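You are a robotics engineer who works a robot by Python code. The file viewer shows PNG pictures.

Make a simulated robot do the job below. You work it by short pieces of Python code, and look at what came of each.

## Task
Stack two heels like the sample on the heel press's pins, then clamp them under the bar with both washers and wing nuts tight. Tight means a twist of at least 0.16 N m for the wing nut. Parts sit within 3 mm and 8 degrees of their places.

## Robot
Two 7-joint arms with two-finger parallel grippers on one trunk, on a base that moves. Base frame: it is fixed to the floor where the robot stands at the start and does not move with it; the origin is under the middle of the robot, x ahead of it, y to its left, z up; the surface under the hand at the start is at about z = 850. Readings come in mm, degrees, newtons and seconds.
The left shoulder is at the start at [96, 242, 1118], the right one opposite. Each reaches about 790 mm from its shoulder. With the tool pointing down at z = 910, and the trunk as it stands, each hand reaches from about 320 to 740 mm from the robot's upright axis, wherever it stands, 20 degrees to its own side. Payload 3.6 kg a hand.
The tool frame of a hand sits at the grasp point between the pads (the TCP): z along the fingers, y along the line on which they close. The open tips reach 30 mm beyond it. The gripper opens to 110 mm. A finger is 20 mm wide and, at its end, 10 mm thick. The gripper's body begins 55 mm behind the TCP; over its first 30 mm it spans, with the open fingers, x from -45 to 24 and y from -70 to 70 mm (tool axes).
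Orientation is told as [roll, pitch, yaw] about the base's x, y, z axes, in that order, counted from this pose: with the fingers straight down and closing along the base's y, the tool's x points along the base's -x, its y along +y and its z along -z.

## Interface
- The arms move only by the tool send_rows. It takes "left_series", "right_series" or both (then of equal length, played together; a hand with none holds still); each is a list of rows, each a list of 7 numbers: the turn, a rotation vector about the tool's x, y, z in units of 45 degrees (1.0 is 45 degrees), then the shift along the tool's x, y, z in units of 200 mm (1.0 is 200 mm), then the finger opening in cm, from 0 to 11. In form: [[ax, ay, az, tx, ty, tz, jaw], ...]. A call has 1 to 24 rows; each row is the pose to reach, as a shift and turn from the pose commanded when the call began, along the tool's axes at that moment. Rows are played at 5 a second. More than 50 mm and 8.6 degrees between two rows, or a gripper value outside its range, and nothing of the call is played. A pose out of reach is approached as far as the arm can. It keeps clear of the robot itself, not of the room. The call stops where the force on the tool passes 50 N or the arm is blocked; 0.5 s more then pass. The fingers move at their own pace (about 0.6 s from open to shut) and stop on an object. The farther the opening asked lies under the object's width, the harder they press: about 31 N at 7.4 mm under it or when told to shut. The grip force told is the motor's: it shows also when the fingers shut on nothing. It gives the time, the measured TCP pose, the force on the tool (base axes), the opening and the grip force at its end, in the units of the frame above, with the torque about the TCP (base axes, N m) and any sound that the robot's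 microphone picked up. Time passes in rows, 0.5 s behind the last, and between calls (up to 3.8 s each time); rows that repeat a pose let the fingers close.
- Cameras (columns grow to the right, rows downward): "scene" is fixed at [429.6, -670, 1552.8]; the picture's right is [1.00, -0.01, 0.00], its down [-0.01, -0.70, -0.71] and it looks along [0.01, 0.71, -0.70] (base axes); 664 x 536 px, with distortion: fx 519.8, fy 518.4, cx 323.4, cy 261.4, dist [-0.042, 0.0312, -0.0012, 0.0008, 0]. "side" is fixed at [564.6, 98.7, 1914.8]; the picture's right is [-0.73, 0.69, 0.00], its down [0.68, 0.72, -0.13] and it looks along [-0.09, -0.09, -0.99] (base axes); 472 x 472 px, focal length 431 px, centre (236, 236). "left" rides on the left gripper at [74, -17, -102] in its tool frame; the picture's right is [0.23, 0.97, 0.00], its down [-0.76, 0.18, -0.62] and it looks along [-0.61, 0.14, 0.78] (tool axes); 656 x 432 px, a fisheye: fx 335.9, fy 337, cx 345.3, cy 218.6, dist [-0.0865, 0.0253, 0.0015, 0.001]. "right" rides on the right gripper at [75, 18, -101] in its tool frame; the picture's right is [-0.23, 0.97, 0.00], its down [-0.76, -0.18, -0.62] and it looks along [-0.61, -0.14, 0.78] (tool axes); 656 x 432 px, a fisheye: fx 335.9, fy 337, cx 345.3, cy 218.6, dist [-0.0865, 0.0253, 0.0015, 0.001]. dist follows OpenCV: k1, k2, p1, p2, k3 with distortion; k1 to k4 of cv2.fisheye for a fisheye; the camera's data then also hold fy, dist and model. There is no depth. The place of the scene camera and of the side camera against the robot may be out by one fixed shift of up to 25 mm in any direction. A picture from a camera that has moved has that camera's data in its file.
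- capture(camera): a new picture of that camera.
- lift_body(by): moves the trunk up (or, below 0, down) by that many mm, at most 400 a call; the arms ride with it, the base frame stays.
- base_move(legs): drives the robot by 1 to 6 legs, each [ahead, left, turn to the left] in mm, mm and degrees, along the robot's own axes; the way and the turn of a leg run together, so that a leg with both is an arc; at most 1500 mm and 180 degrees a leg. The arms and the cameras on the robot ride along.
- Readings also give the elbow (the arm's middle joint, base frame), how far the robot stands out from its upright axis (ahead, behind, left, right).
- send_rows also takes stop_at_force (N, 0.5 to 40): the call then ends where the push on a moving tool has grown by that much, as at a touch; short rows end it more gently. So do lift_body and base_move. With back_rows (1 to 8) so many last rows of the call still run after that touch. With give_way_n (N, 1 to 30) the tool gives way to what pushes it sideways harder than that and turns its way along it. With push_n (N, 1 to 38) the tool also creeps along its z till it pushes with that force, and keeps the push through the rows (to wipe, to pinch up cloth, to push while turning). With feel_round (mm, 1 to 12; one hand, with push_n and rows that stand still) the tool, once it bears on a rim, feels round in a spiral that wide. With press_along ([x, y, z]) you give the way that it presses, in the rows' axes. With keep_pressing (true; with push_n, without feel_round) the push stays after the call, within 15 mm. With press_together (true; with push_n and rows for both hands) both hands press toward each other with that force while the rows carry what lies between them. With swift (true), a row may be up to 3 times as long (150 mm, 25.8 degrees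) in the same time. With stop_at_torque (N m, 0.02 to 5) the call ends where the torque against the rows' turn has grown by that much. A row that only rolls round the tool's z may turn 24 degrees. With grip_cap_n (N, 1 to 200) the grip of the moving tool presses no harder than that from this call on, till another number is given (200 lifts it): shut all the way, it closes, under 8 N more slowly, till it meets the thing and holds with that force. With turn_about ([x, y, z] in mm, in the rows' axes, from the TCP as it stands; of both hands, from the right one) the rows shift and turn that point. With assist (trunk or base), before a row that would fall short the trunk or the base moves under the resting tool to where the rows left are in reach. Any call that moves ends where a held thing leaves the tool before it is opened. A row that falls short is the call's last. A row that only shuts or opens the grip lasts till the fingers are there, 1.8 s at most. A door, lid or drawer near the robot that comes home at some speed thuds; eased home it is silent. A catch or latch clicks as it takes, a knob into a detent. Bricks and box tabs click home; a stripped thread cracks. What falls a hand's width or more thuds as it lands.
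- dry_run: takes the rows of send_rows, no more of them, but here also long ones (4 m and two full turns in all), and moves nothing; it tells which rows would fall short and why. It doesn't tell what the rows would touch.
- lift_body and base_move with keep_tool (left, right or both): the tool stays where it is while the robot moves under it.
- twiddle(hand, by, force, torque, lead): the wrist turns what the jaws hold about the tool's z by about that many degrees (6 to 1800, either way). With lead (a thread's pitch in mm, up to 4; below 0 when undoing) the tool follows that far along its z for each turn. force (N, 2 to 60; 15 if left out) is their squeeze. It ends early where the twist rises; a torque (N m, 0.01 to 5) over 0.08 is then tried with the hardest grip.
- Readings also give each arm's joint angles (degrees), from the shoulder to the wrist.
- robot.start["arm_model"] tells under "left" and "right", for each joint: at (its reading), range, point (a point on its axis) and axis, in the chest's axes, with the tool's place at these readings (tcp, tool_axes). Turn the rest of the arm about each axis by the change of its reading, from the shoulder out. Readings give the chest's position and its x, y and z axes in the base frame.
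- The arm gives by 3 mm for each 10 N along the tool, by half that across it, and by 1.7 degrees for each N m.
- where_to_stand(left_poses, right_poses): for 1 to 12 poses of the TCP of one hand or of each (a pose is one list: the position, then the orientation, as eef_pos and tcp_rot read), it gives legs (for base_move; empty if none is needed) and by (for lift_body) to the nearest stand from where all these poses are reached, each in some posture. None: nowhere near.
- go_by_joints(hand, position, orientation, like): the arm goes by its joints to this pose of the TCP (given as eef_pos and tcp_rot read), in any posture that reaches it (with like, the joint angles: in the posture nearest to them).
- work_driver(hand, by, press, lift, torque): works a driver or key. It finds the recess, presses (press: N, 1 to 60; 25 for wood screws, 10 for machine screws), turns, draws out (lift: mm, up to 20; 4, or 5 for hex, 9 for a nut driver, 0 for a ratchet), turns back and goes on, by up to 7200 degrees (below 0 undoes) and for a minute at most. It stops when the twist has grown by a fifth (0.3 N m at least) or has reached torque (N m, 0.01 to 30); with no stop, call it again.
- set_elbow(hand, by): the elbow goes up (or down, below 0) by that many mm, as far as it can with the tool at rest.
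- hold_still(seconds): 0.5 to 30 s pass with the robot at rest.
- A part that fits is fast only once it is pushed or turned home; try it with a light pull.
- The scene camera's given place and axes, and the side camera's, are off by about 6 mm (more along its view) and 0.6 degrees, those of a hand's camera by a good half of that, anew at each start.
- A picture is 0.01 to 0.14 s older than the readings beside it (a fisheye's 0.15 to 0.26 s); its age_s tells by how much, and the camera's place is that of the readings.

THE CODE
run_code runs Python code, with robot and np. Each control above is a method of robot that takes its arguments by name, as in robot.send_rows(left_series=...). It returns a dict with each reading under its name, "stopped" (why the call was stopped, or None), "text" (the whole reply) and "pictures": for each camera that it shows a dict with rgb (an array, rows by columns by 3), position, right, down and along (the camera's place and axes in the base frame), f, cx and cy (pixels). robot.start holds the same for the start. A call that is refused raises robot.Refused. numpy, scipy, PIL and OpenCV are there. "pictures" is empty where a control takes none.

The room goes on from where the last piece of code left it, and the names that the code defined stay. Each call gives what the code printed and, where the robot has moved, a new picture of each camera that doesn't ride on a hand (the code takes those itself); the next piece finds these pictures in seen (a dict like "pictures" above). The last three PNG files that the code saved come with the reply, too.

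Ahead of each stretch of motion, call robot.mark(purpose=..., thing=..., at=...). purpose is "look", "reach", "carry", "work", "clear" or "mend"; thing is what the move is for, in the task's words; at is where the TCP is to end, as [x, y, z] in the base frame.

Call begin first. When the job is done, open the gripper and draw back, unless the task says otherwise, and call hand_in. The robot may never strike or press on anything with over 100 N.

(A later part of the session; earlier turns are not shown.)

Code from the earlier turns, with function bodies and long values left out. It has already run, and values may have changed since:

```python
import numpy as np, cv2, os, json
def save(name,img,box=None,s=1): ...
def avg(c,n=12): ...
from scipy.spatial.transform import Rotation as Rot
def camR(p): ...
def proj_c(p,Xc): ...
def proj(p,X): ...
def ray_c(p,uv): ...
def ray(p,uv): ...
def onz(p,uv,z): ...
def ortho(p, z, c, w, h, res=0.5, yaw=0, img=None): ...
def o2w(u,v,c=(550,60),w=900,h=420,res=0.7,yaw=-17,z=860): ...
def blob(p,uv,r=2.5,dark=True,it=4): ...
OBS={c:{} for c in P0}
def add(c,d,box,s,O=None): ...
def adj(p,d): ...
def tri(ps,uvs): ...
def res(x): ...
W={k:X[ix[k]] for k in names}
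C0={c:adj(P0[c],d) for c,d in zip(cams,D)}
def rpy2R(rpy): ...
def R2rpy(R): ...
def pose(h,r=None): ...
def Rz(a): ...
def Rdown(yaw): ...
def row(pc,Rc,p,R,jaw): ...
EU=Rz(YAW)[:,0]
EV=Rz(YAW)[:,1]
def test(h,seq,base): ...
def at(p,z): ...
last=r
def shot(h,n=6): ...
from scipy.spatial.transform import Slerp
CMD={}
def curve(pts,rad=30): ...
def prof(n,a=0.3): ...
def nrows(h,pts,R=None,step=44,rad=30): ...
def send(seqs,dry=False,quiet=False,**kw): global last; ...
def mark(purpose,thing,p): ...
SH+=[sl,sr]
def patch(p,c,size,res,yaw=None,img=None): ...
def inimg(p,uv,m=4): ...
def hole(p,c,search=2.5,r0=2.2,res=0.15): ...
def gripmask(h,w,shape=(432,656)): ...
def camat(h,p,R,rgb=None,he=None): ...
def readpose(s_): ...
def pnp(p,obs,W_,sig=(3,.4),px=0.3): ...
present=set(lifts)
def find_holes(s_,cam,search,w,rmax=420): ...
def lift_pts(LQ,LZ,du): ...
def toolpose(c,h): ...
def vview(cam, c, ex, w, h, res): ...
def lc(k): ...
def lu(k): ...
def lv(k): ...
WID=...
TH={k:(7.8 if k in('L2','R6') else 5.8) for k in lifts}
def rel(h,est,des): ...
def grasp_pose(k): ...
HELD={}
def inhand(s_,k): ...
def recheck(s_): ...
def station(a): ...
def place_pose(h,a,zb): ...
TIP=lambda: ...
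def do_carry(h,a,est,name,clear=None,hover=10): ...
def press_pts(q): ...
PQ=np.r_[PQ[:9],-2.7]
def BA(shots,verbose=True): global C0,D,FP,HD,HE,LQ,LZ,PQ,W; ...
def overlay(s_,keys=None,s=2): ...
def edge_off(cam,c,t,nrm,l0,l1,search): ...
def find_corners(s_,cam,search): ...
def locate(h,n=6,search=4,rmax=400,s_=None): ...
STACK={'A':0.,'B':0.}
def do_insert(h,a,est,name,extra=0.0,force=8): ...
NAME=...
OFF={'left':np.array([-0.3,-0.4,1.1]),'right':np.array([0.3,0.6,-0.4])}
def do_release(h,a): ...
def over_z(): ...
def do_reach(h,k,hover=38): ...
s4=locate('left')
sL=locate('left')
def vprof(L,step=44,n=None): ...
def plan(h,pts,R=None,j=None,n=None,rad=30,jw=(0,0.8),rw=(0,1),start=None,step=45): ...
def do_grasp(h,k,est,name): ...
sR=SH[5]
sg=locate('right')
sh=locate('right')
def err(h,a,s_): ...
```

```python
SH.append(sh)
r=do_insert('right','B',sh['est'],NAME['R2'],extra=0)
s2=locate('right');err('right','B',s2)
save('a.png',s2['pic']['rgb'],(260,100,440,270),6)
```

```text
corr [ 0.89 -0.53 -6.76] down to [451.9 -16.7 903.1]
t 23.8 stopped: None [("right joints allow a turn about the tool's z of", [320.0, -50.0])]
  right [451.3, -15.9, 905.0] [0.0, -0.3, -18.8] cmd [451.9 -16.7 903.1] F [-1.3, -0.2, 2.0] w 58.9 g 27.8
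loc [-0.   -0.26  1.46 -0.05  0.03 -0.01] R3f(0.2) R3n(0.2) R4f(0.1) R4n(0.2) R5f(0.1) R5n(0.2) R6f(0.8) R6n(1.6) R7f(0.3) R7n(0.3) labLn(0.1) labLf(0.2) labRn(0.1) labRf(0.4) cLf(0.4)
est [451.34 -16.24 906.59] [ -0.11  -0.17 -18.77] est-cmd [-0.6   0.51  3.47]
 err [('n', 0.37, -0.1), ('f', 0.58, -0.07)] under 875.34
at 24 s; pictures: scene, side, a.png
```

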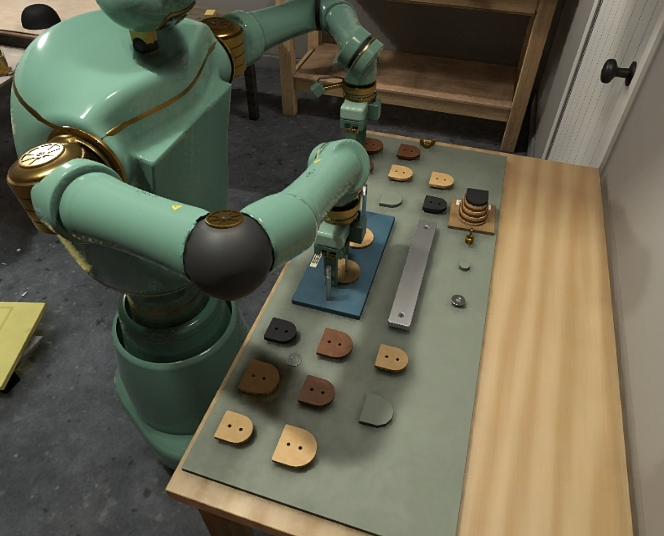

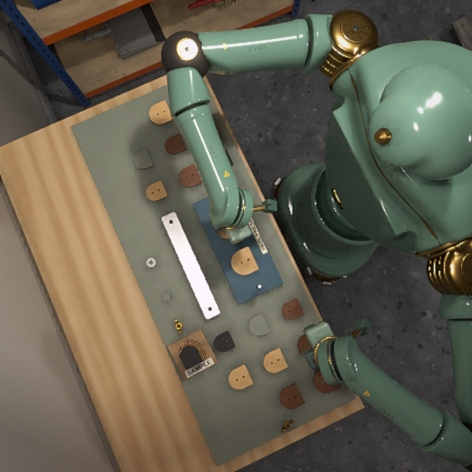

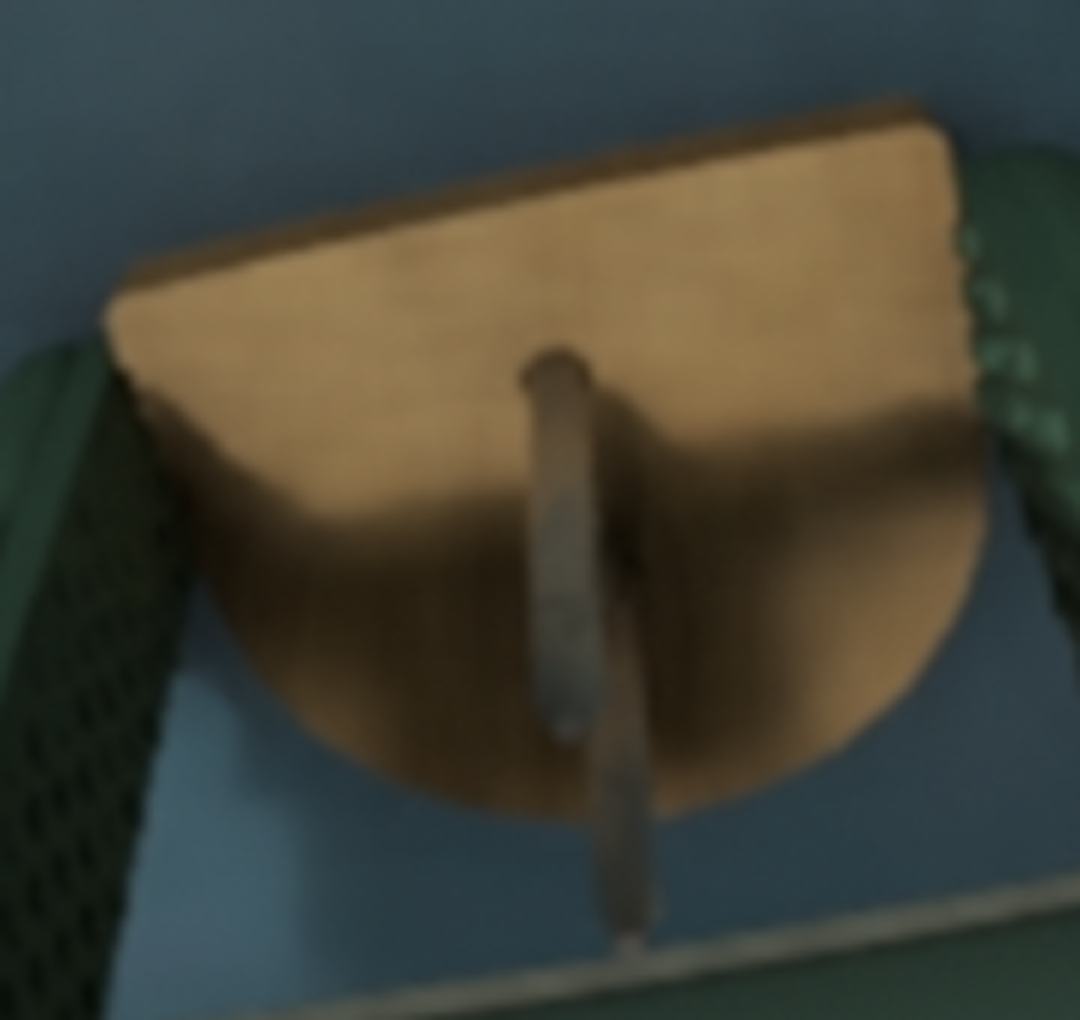

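```python
do_release('right','B')
OFF['right']=np.array([-0.3,0.4,1.2])
do_reach('right','R7')
sR=locate('right')
def fresh(s_):
    # a picture taken while the hand was still sinking: take the height from the readings
    p,R=s_['est'];pr,_=readpose(s_);p=p.copy()
    if p[2]-pr[2]>1.2: p[2]=pr[2]+0.3;print(' (stale picture, z from readings)')
    return p,R
def pick(h,k,s_):
    do_grasp(h,k,fresh(s_),NAME[k]);present.discard(k)
    r=last
    if abs(r[h+'_width']-(WID[k]-1.4))>1.5: raise Exception('width off')
    sg=locate(h);inhand(sg,k);return sg
sg=pick('left','L7',sL)
do_carry('left','A',sg['est'],NAME['L7'])
sh=locate('left');recheck(sh);err('left','A',sh)
save('a.png',overlay(sh));save('b.png',sR['pic']['rgb'],s=2)
```

```text
t 24.3 stopped: None [('left_mean force', [0.24, 0.0, 0.0]), ('right_mean force', [-0.26, 0.05, 0.7]), ("right joints allow a turn about the tool's z of", [320.0, -50.0])]
  right [451.4, -15.5, 904.1] [0.0, -0.2, -18.8] cmd [451.9 -16.7 903.1] F [0.7, 0.5, -0.5] w 68.9 g 0.1
t 26.9 stopped: None [("right joints allow a turn about the tool's z of", [330.0, -20.0])]
  right [320.7, -228.6, 934.8] [0.0, -0.2, -18.8] cmd [ 321.4 -231.6  934.6] F [-0.6, 0.1, 0.7] w 68.9 g 0.0
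loc [ 1.33  0.54  2.32 -0.01 -0.11 -0.18] R4n(0.3) R6f(0.1) R6n(1.3) R7f(0.2) R7n(0.3) R8f(0.1) R8n(0.1)
est [ 321.61 -229.16  937.34] [ -0.04  -0.16 -18.92] est-cmd [0.19 2.42 2.69]
 (stale picture, z from readings)
t 28.5 stopped: None [("left joints allow a turn about the tool's z of", [270.0, -80.0])]
  left [506.2, 322.4, 897.5] [-0.1, 0.0, -19.2] cmd [506.5 323.5 896.9] F [-0.1, 0.4, 1.1] w 56.2 g 21.7
loc [ 0.03 -0.75  0.49  0.03 -0.01 -0.06] L6f(0.0) L6n(0.1) L8f(0.2) L8n(0.1)
est [505.99 322.53 898.09] [ -0.05   0.   -19.25] est-cmd [-0.5  -0.98  1.19]
 hole n [ 1.3  -0.33 24.14] 2.53 0.05 hole f [-15.69  -0.25  24.14] 2.4 0.07 len 16.99 ang 0.26
t 31.2 stopped: None [("left joints allow a turn about the tool's z of", [330.0, -100.0])]
  left [481.5, 75.7, 961.1] [0.0, 0.2, -18.7] cmd [483.   75.7 959. ] F [0.0, -0.7, 0.0] w 55.8 g 30.6
loc [ 0.03 -0.04  1.25 -0.01  0.09  0.03] L4f(0.1) L4n(0.2) L8f(0.1) L8n(0.1) R1f(0.2) R1n(0.2) R3n(0.5) labLn(0.0) labLf(0.2) labRn(0.1) labRf(0.3) cRf(0.2)
est [482.37  75.88 961.81] [ -0.08   0.28 -18.69] est-cmd [-0.63  0.14  2.85]
 held shift [[-0.05, 0.0, 0.0], [-0.12, -0.04, 0.0]]
 err [('n', -0.62, 0.96), ('f', -0.58, 1.08)] under 931.87
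at 31 s; pictures: scene, side, a.png, b.png
```

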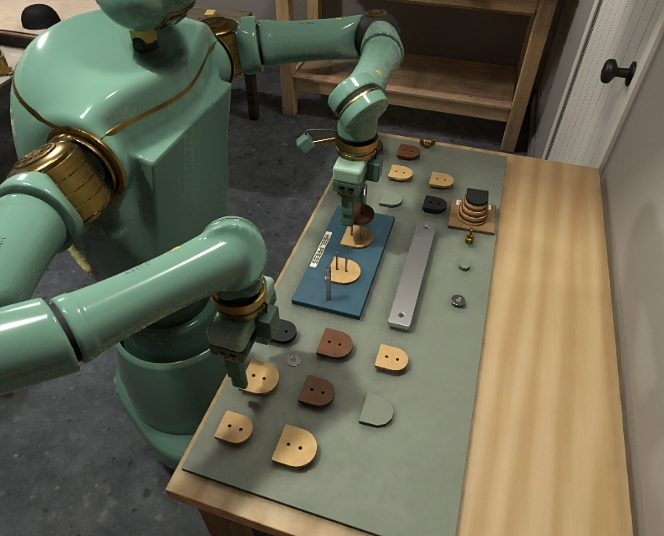

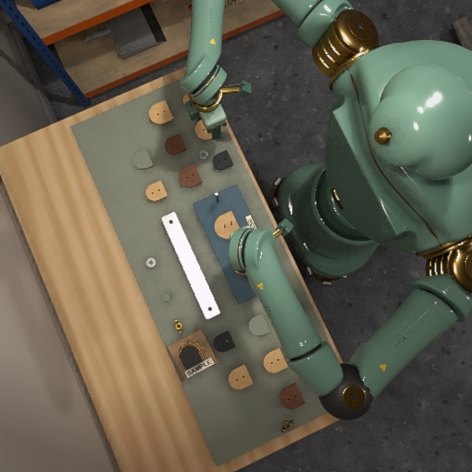

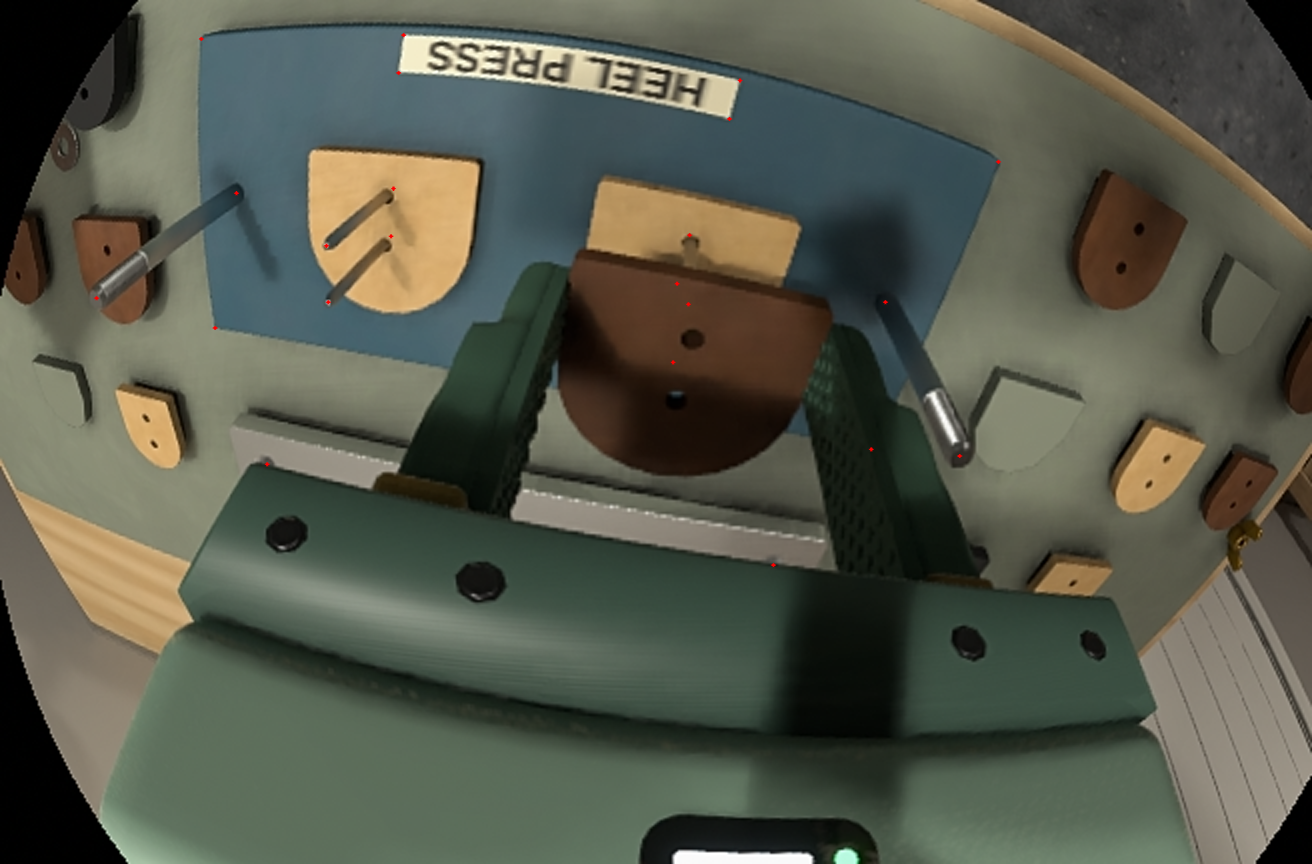

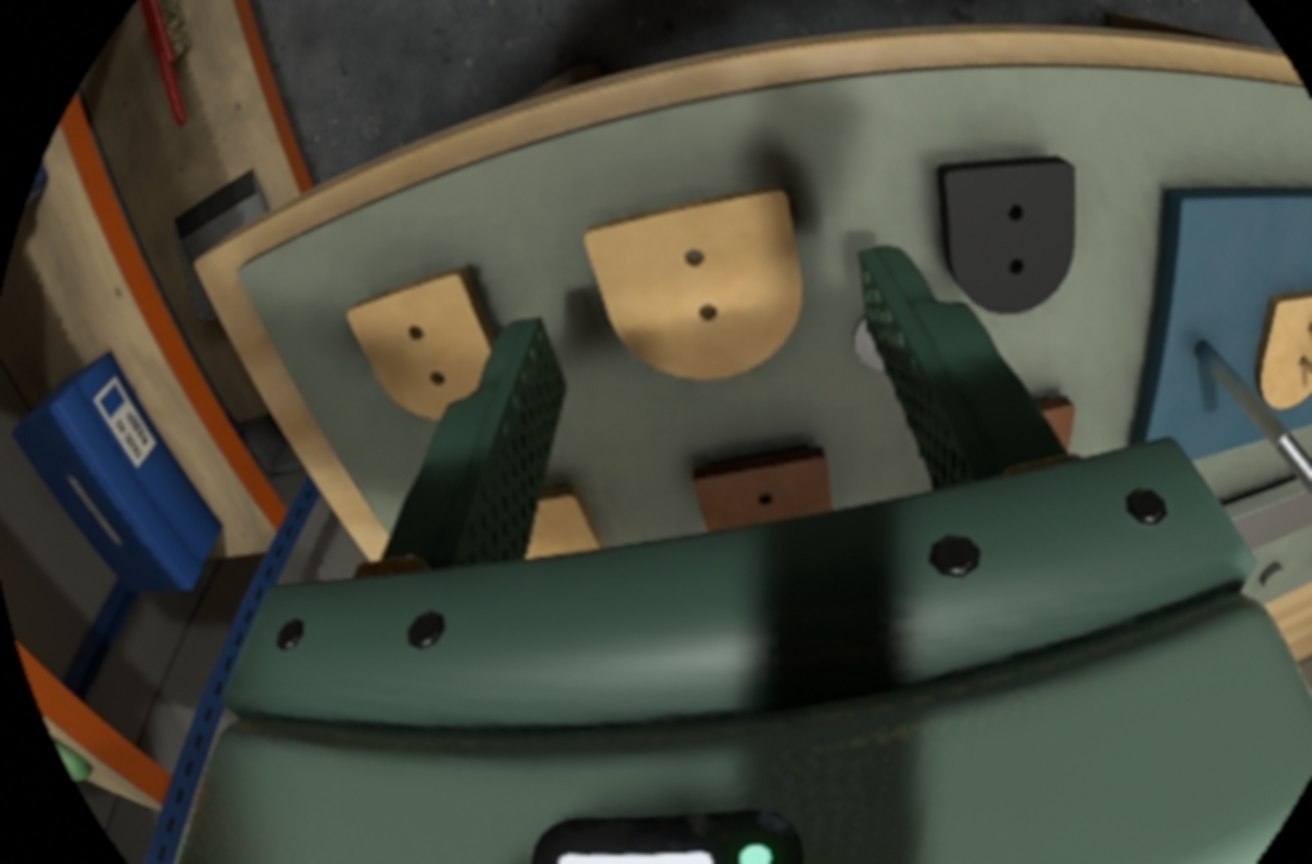

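```python
def fresh(s_):
    p,R=s_['est'];pr,_=readpose(s_);p=p.copy()
    if p[2]-pr[2]>0.9: p[2]=pr[2]+0.3
    return p,R
def put(h,a,sh,extra=-0.3):
    k=HELD[h]['k'];r=do_insert(h,a,fresh(sh),NAME[k],extra=extra)
    if r['stopped']: raise Exception('stopped on insert')
    do_release(h,a)
    s_=locate(h);p,R=s_['est'];print(' tips above stack base',round(p[2]-30-(PQ[2]+STACK[a]-TH[k]),2))
    return s_
def bring(h,k,a,s_):
    sg=pick(h,k,s_);do_carry(h,a,sg['est'],NAME[k]);sh=locate(h);dd=recheck(sh);err(h,a,sh)
    if np.abs(dd).max()>0.6: raise Exception('lift moved in the grip')
    return sh
s4=put('left','A',sh)
do_reach('left','L6');sL=locate('left')
sh=bring('left','L6','B',sL)
save('a.png',s4['pic']['rgb'],(230,100,470,280),5);save('b.png',overlay(sh))
```

```text
corr [ 0.13 -1.12 -6.82] down to [483.1  74.6 907.9]
t 33.6 stopped: None [("left joints allow a turn about the tool's z of", [320.0, -100.0])]
  left [483.6, 74.8, 908.9] [0.1, -0.2, -19.3] cmd [483.1  74.6 907.9] F [0.6, 0.2, 1.4] w 55.8 g 30.3
t 34.2 stopped: None [('left_mean force', [0.54, -0.3, 0.56]), ('right_mean force', [0.18, -0.26, 0.05]), ("left joints allow a turn about the tool's z of", [320.0, -100.0])]
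  left [481.8, 75.1, 909.7] [0.1, -0.2, -19.3] cmd [483.1  74.6 907.9] F [0.3, 0.2, -0.5] w 65.0 g 0.0
loc [ 0.93 -0.4  -0.11  0.02  0.07  0.04] L3n(0.1) L4f(0.2) L8f(0.1) L8n(0.2) R1f(0.2) R1n(0.3) labLn(0.1) labLf(0.2) labRn(0.0) labRf(0.3) cRf(0.1)
est [483.1  75.5 909.4] [  0.09  -0.13 -19.18] est-cmd [-0.04  0.88  1.49]
 tips above stack base -0.27
t 37.3 stopped: None [("left joints allow a turn about the tool's z of", [250.0, -90.0])]
  left [533.7, 408.1, 935.7] [0.1, -0.2, -18.8] cmd [535.8 407.  934.7] F [-0.1, 0.1, -0.5] w 70.9 g 0.0
loc [ 0.12 -1.47  1.14 -0.09  0.01  0.15] L3n(0.1) L6f(0.3) L6n(0.1) L8f(0.0) L8n(0.1)
est [534.46 407.01 936.85] [-1.000e-02 -2.500e-01 -1.861e+01] est-cmd [-1.3   0.04  2.11]
t 40.2 stopped: None [("left joints allow a turn about the tool's z of", [240.0, -90.0])]
  left [536.1, 407.9, 899.2] [0.1, -0.1, -18.8] cmd [536.8 406.5 896.6] F [-0.5, -0.1, 0.4] w 56.0 g 30.9
loc [-0.02 -1.86  0.12 -0.04 -0.01 -0.13] L8f(0.1) L8n(0.1) cLf(0.6)
est [536.63 405.94 898.78] [  0.04  -0.15 -18.88] est-cmd [-0.13 -0.6   2.2 ]
 hole n [ 1.89 -0.36 24.83] 2.42 0.06 hole f [-14.94  -0.41  24.87] 2.43 0.06 len 16.83 ang -0.18
t 44.2 stopped: None [("left joints allow a turn about the tool's z of", [330.0, -90.0])]
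  left [452.7, -14.8, 959.7] [0.0, 0.0, -18.4] cmd [452.4 -15.4 958.7] F [0.9, -0.6, 0.9] w 56.0 g 31.0
loc [ 1.78 -0.16  1.41  0.04  0.41 -0.03] L8f(0.2) L8n(0.3) R3f(0.0) R3n(0.1) R4f(0.2) R4n(0.2) R6f(0.2) R6n(1.0) labLn(0.1) labLf(0.2) labRn(0.2) labRf(0.2) cLf(0.3)
est [453.05 -15.11 959.77] [ -0.05   0.41 -18.36] est-cmd [0.69 0.32 1.11]
 held shift [[0.02, 0.01, 0.0], [-0.34, 0.12, 0.0]]
 err [('n', 0.37, 1.11), ('f', 0.25, 1.2)] under 929.16
at 44 s; pictures: scene, side, a.png, b.png
```

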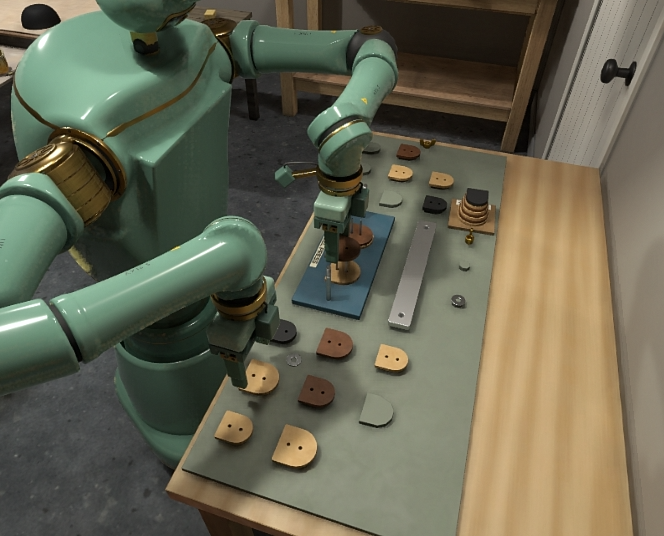

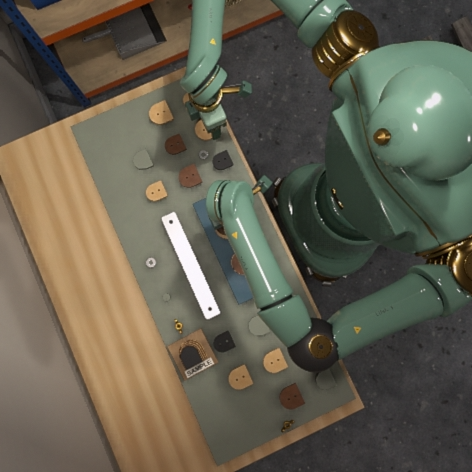

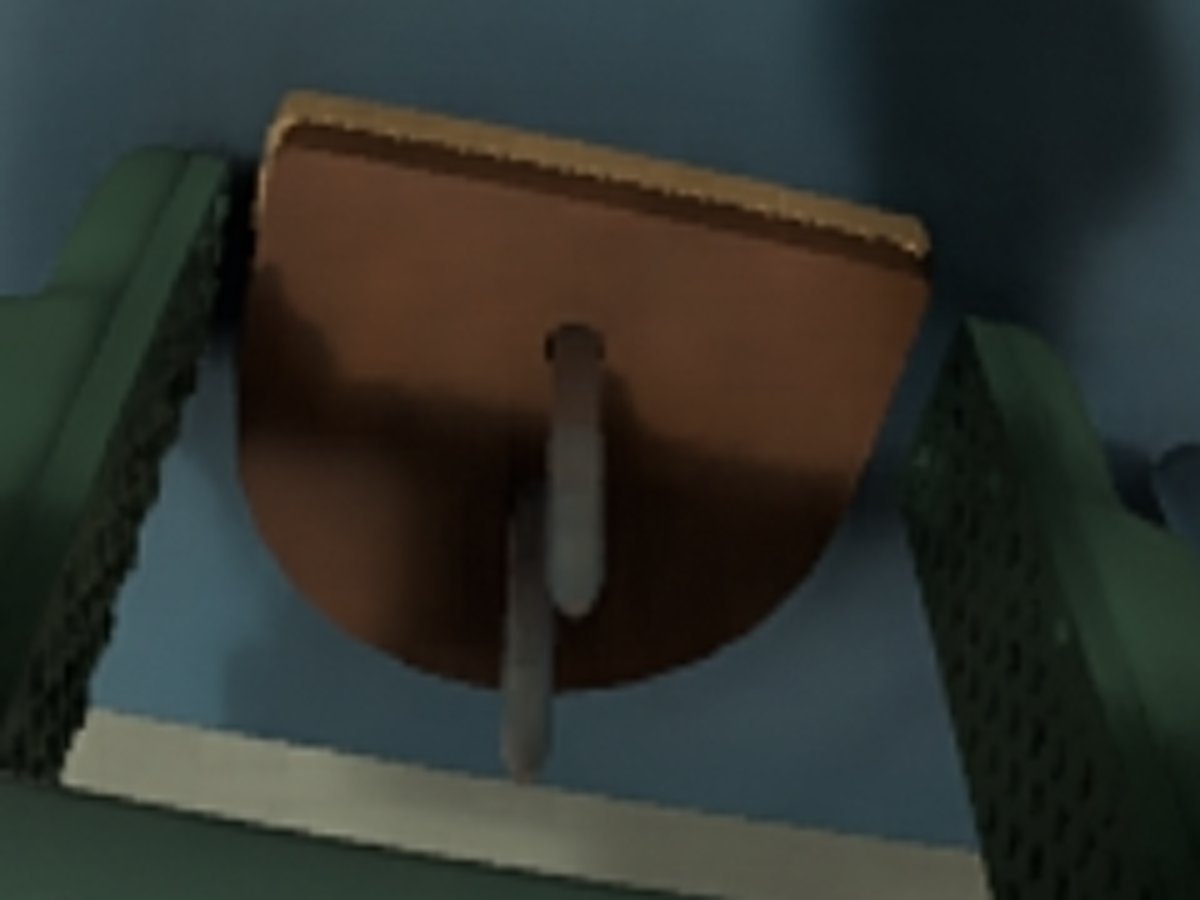

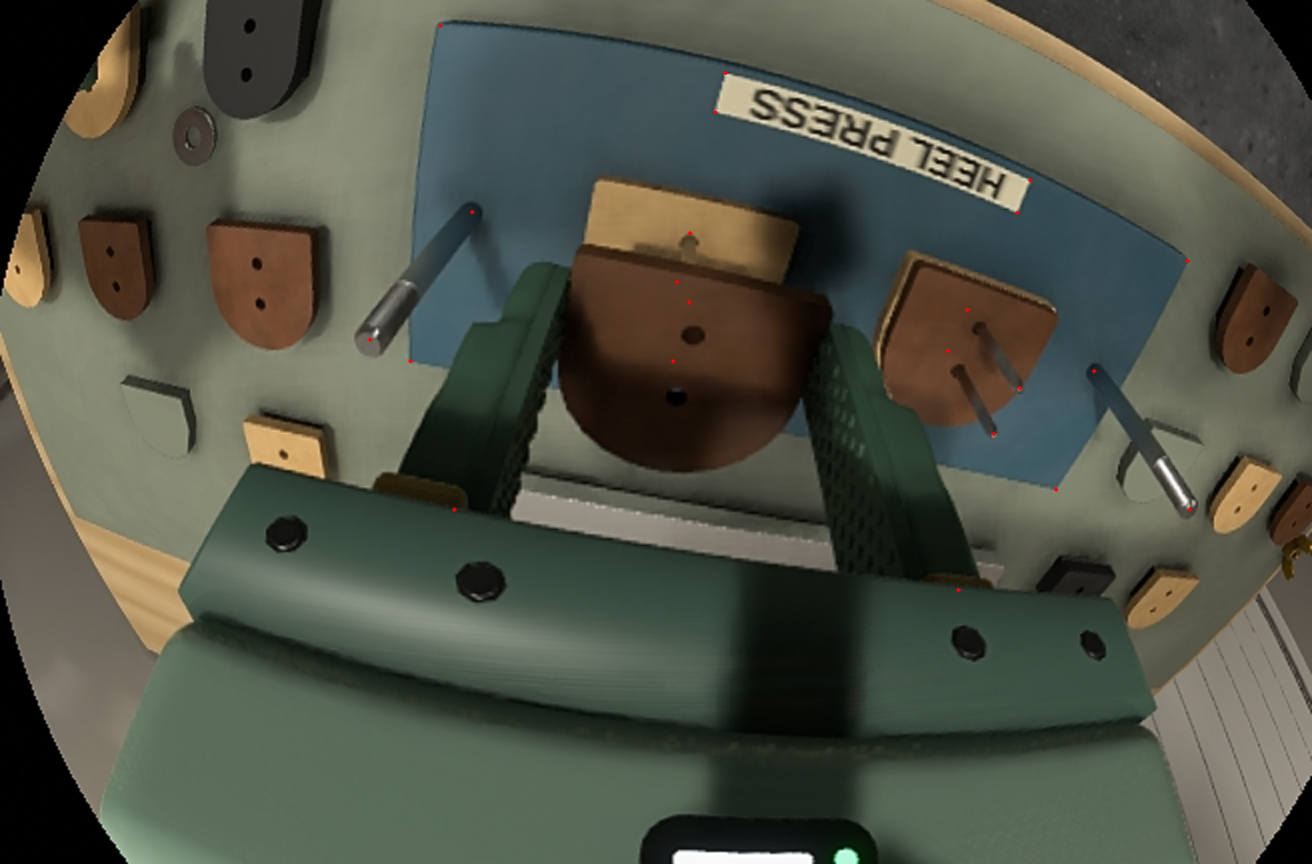

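```python
SH.append(sh)
s4=put('left','B',sh)
do_reach('left','L3');sL=locate('left')
sh=bring('right','R7','A',sR)
save('a.png',s4['pic']['rgb'],(230,100,470,280),4);save('b.png',overlay(sh));save('c.png',sL['pic']['rgb'],s=2)
```

```text
corr [-0.82 -0.92 -4.91] down to [451.5 -16.3 909.5]
t 46.6 stopped: None [("left joints allow a turn about the tool's z of", [320.0, -90.0])]
  left [452.6, -17.1, 910.2] [0.0, -0.2, -18.9] cmd [451.5 -16.3 909.5] F [0.5, -0.4, -0.2] w 56.0 g 30.5
t 47.3 stopped: None [('left_mean force', [-0.23, -0.03, 0.03]), ('right_mean force', [0.05, -0.26, -0.09]), ("left joints allow a turn about the tool's z of", [320.0, -90.0])]
  left [452.3, -16.7, 910.2] [0.0, -0.2, -18.9] cmd [451.5 -16.3 909.5] F [0.3, -0.5, 0.2] w 64.9 g 0.0
loc [-0.24  0.17  1.08  0.15  0.26  0.04] L4f(0.1) R3f(0.1) R3n(0.1) R4f(0.1) R4n(0.2) R6f(0.2) R6n(1.0) labLn(0.1) labLf(0.1) labRn(0.4) labRf(0.4) cLf(0.1)
est [451.43 -15.65 911.22] [ 1.400e-01  1.000e-02 -1.883e+01] est-cmd [-0.1   0.7   1.71]
 tips above stack base 1.55
t 50.7 stopped: None [("left joints allow a turn about the tool's z of", [270.0, -100.0])]
  left [622.5, 378.1, 937.2] [0.0, -0.2, -18.9] cmd [622.3 377.6 934.7] F [0.3, 1.3, -0.9] w 64.9 g 0.0
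loc [-0.35 -0.36  1.3  -0.03  0.02 -0.03] L2n(0.2) L3f(0.2) L3n(0.1) L4f(0.1) L4n(0.1) cLf(0.7)
est [622.1  377.66 938.05] [  0.05  -0.25 -18.98] est-cmd [-0.18  0.06  3.31]
t 52.6 stopped: None [("right joints allow a turn about the tool's z of", [330.0, -30.0])]
  right [321.2, -233.8, 896.9] [0.0, -0.1, -19.2] cmd [ 320.9 -233.6  897.3] F [0.4, -0.3, -0.3] w 52.9 g 30.2
loc [ 0.42  0.38 -0.25  0.06 -0.04 -0.12] R6f(1.1) R6n(0.1) R8f(0.2) R8n(0.3)
est [ 321.55 -233.25  897.03] [ 8.000e-02  1.000e-02 -1.931e+01] est-cmd [ 0.62  0.35 -0.26]
 hole n [ 2.47  0.19 23.09] 2.37 0.02 hole f [-14.33   0.27  23.09] 2.19 0.03 len 16.8 ang 0.25
t 55.7 stopped: None [("right joints allow a turn about the tool's z of", [320.0, -50.0])]
  right [483.6, 74.4, 962.0] [0.0, 0.0, -19.2] cmd [482.9  73.5 959.4] F [-0.3, 1.3, 0.3] w 52.9 g 30.6
loc [ 0.39 -0.01 -0.29 -0.01 -0.06 -0.04] L1f(0.2) L1n(0.7) L4f(0.1) L4n(0.2) L8f(0.2) L8n(0.2) R3f(0.1) R3n(0.6) R6f(0.4) R6n(0.8) labLn(0.1) labLf(0.3) labRn(0.3) labRf(0.4) cRf(0.4)
est [483.91  74.08 961.93] [ -0.04  -0.04 -19.22] est-cmd [1.   0.58 2.57]
 held shift [[-0.11, 0.05, 0.0], [-0.23, -0.04, 0.0]]
 err [('n', 0.37, 0.31), ('f', 0.22, 0.28)] under 933.03
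at 56 s; pictures: scene, side, a.png, b.png, c.png
```

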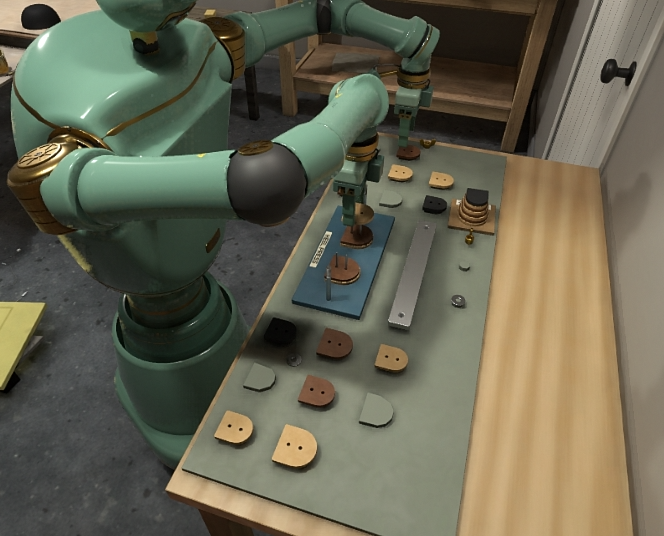

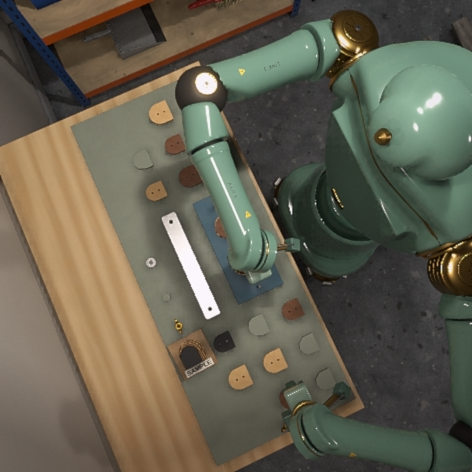

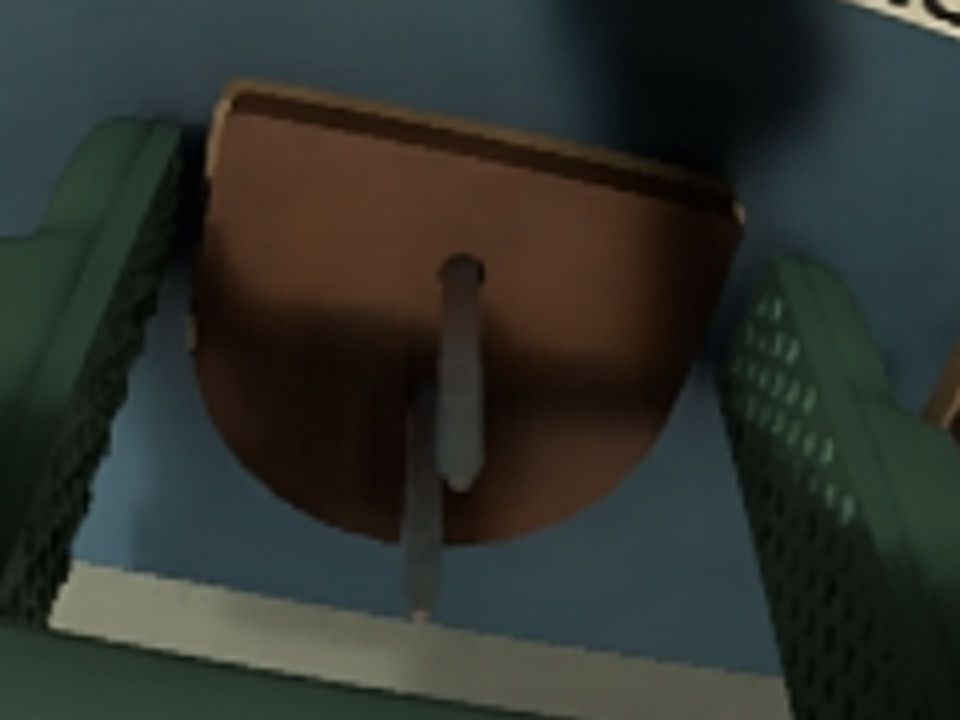

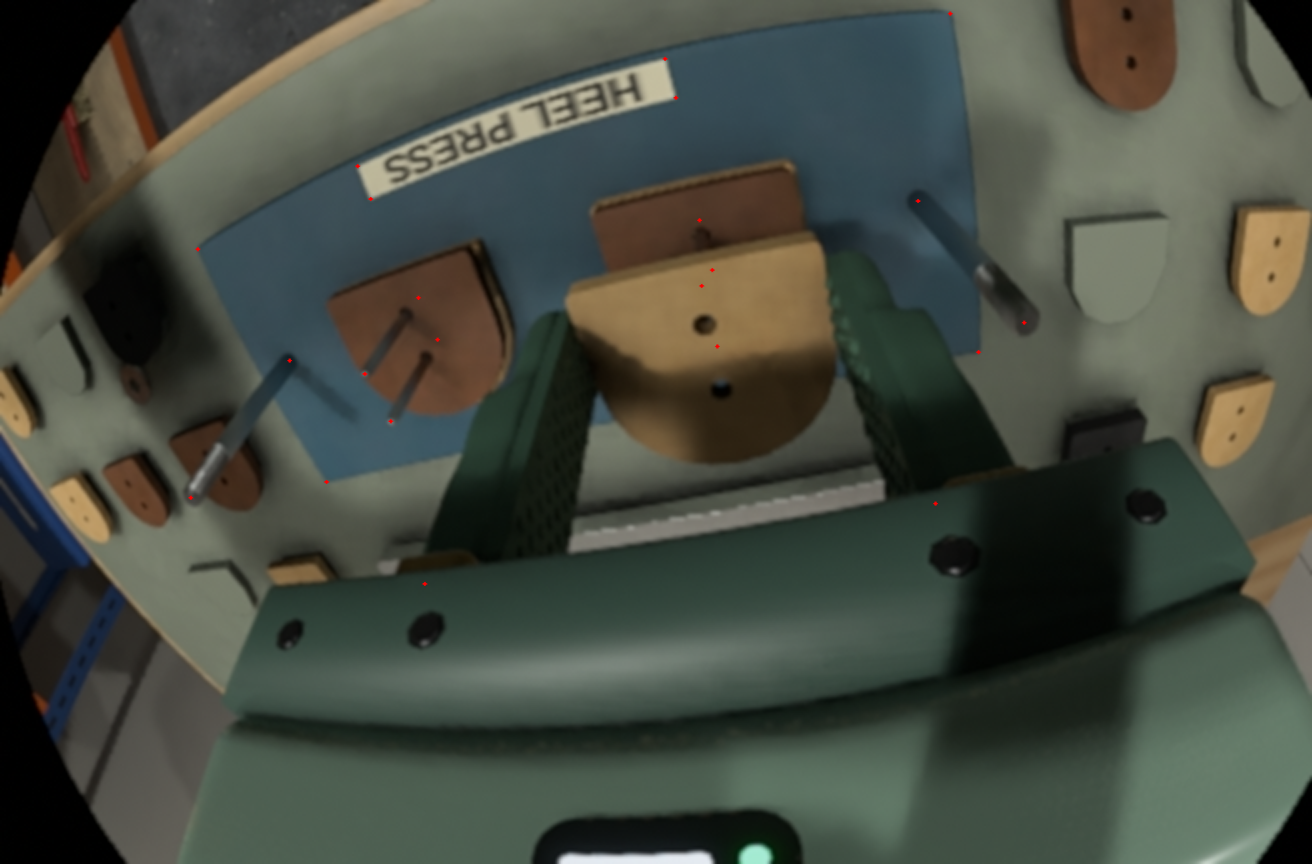

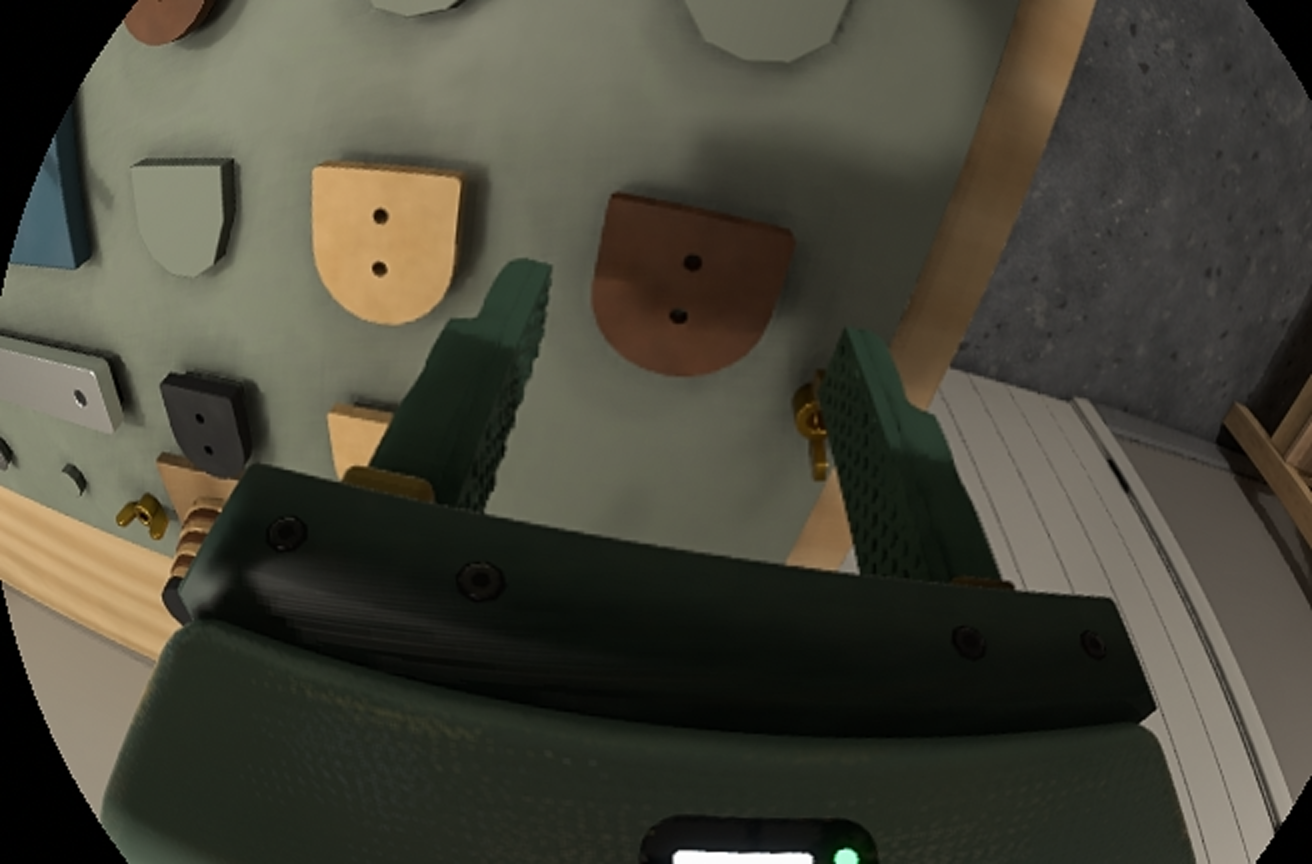

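```python
SH.append(sh)
def put(h,a,sh):
    k=HELD[h]['k'];below=max(0,30-(HELD[h]['n'][2]+TH[k]))
    r=do_insert(h,a,fresh(sh),NAME[k],extra=-0.2-below)
    if r['stopped']: raise Exception('stopped on insert')
    do_release(h,a)
    s_=locate(h);p,R=s_['est'];print(' tips above stack base',round(p[2]-30-(PQ[2]+STACK[a]-TH[k]),2))
    return s_
s4=put('right','A',sh)
do_reach('right','R5');sR=locate('right')
sh=bring('right','R5','B',sR)
save('a.png',s4['pic']['rgb'],(230,100,470,280),4);save('b.png',overlay(sh))
N2=tri([SH[4]['cam'],SH[6]['cam'],SH[2]['cam'],C0['side']],[(577.3,247.5),(601,282),(432.5,211),OBS['side']['N2']]);print(N2,(N2-lc('L3'))@EU,(N2-lc('L3'))@EV)
save('c.png',np.hstack([patch(c,N2,110,0.25,img=c['rgb'])[0] for c in (SH[2]['cam'],sL['cam'],C0['side'])]))
```

```text
corr [-0.37 -0.23 -8.83] down to [482.5  73.3 913.1]
t 57.9 stopped: None [("right joints allow a turn about the tool's z of", [320.0, -50.0])]
  right [483.3, 74.3, 913.4] [-0.1, 0.0, -18.7] cmd [482.5  73.3 913.1] F [1.3, -0.9, 2.8] w 52.9 g 30.6
t 58.5 stopped: None [('left_mean force', [-0.26, -0.07, 0.13]), ('right_mean force', [0.54, -0.07, 0.76]), ("right joints allow a turn about the tool's z of", [320.0, -50.0])]
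  right [482.6, 74.2, 914.5] [-0.1, 0.0, -18.7] cmd [482.5  73.3 913.1] F [0.1, 0.2, 0.2] w 62.1 g 0.0
loc [-0.23 -0.28  0.18  0.   -0.08  0.03] L1n(0.9) L8f(0.1) L8n(0.1) R3f(0.1) R3n(0.8) R4f(0.1) R4n(0.1) R6n(0.8) labLn(0.2) labLf(0.2) labRn(0.4) labRf(0.4) cRf(0.1)
est [481.8   74.14 914.73] [-1.000e-02 -2.000e-02 -1.868e+01] est-cmd [-0.74  0.87  1.63]
 tips above stack base -0.74
t 62.5 stopped: None [("right joints allow a turn about the tool's z of", [350.0, 0.0])]
  right [377.2, -341.8, 935.2] [0.1, 0.4, -18.7] cmd [ 376.9 -341.3  934.6] F [0.1, 0.0, -0.2] w 68.0 g 0.1
loc [-1.26  0.9  -0.79  0.06  0.   -0.  ] R3f(0.0) R3n(0.2) R4f(0.0) R4n(0.4) R5f(0.1) R5n(0.1)
est [ 375.16 -340.89  933.74] [  0.16   0.42 -18.7 ] est-cmd [-1.69  0.41 -0.9 ]
t 64.1 stopped: None [("right joints allow a turn about the tool's z of", [350.0, 0.0])]
  right [378.7, -341.6, 901.3] [-0.2, -0.3, -19.1] cmd [ 378.2 -341.3  898.7] F [0.8, 0.3, -0.7] w 53.1 g 22.5
loc [ 0.27  0.07 -0.69  0.01 -0.01 -0.05] R3f(0.1) R4f(0.1) R4n(0.1)
est [ 378.05 -341.47  900.22] [ -0.17  -0.28 -19.22] est-cmd [-0.19 -0.15  1.48]
 hole n [ 3.17  0.23 26.26] 2.39 0.04 hole f [-13.8    0.22  26.35] 2.22 0.04 len 16.97 ang -0.02
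t 65.2 stopped: None [('right hand out of reach, approached as far as the arm can', 'row 3 (row 3: joint 3, 7 at its end (1 is at the shoulder); short by 10.0 mm and 0.0 degrees)'), ("right joints allow a turn about the tool's z of", [350.0, 0.0])]
  right [379.0, -339.0, 976.8] [0.1, -0.5, -19.3] cmd [453.4 -16.8 960.8] F [0.4, 0.1, 0.0] w 52.9 g 30.5
loc [ 0.47  0.15 -0.18 -0.02 -0.08  0.56] R1f(0.2) R1n(0.1) R3f(0.3) R3n(0.2) R4f(0.2) R4n(0.1) cRf(1.2)
est [ 379.88 -338.86  976.19] [  0.04  -0.51 -18.73] est-cmd [ -73.48 -322.03   15.36]
 held shift [[0.04, -0.09, 0.0], [-0.12, -0.1, 0.0]]
 err [('n', 34.71, -328.3), ('f', 34.72, -328.27)] under 944.11
[679.04817367 412.77719658 870.74883742] 35.54511177504981 52.099024059271386
at 65 s; pictures: scene, side, a.png, b.png, c.png
```

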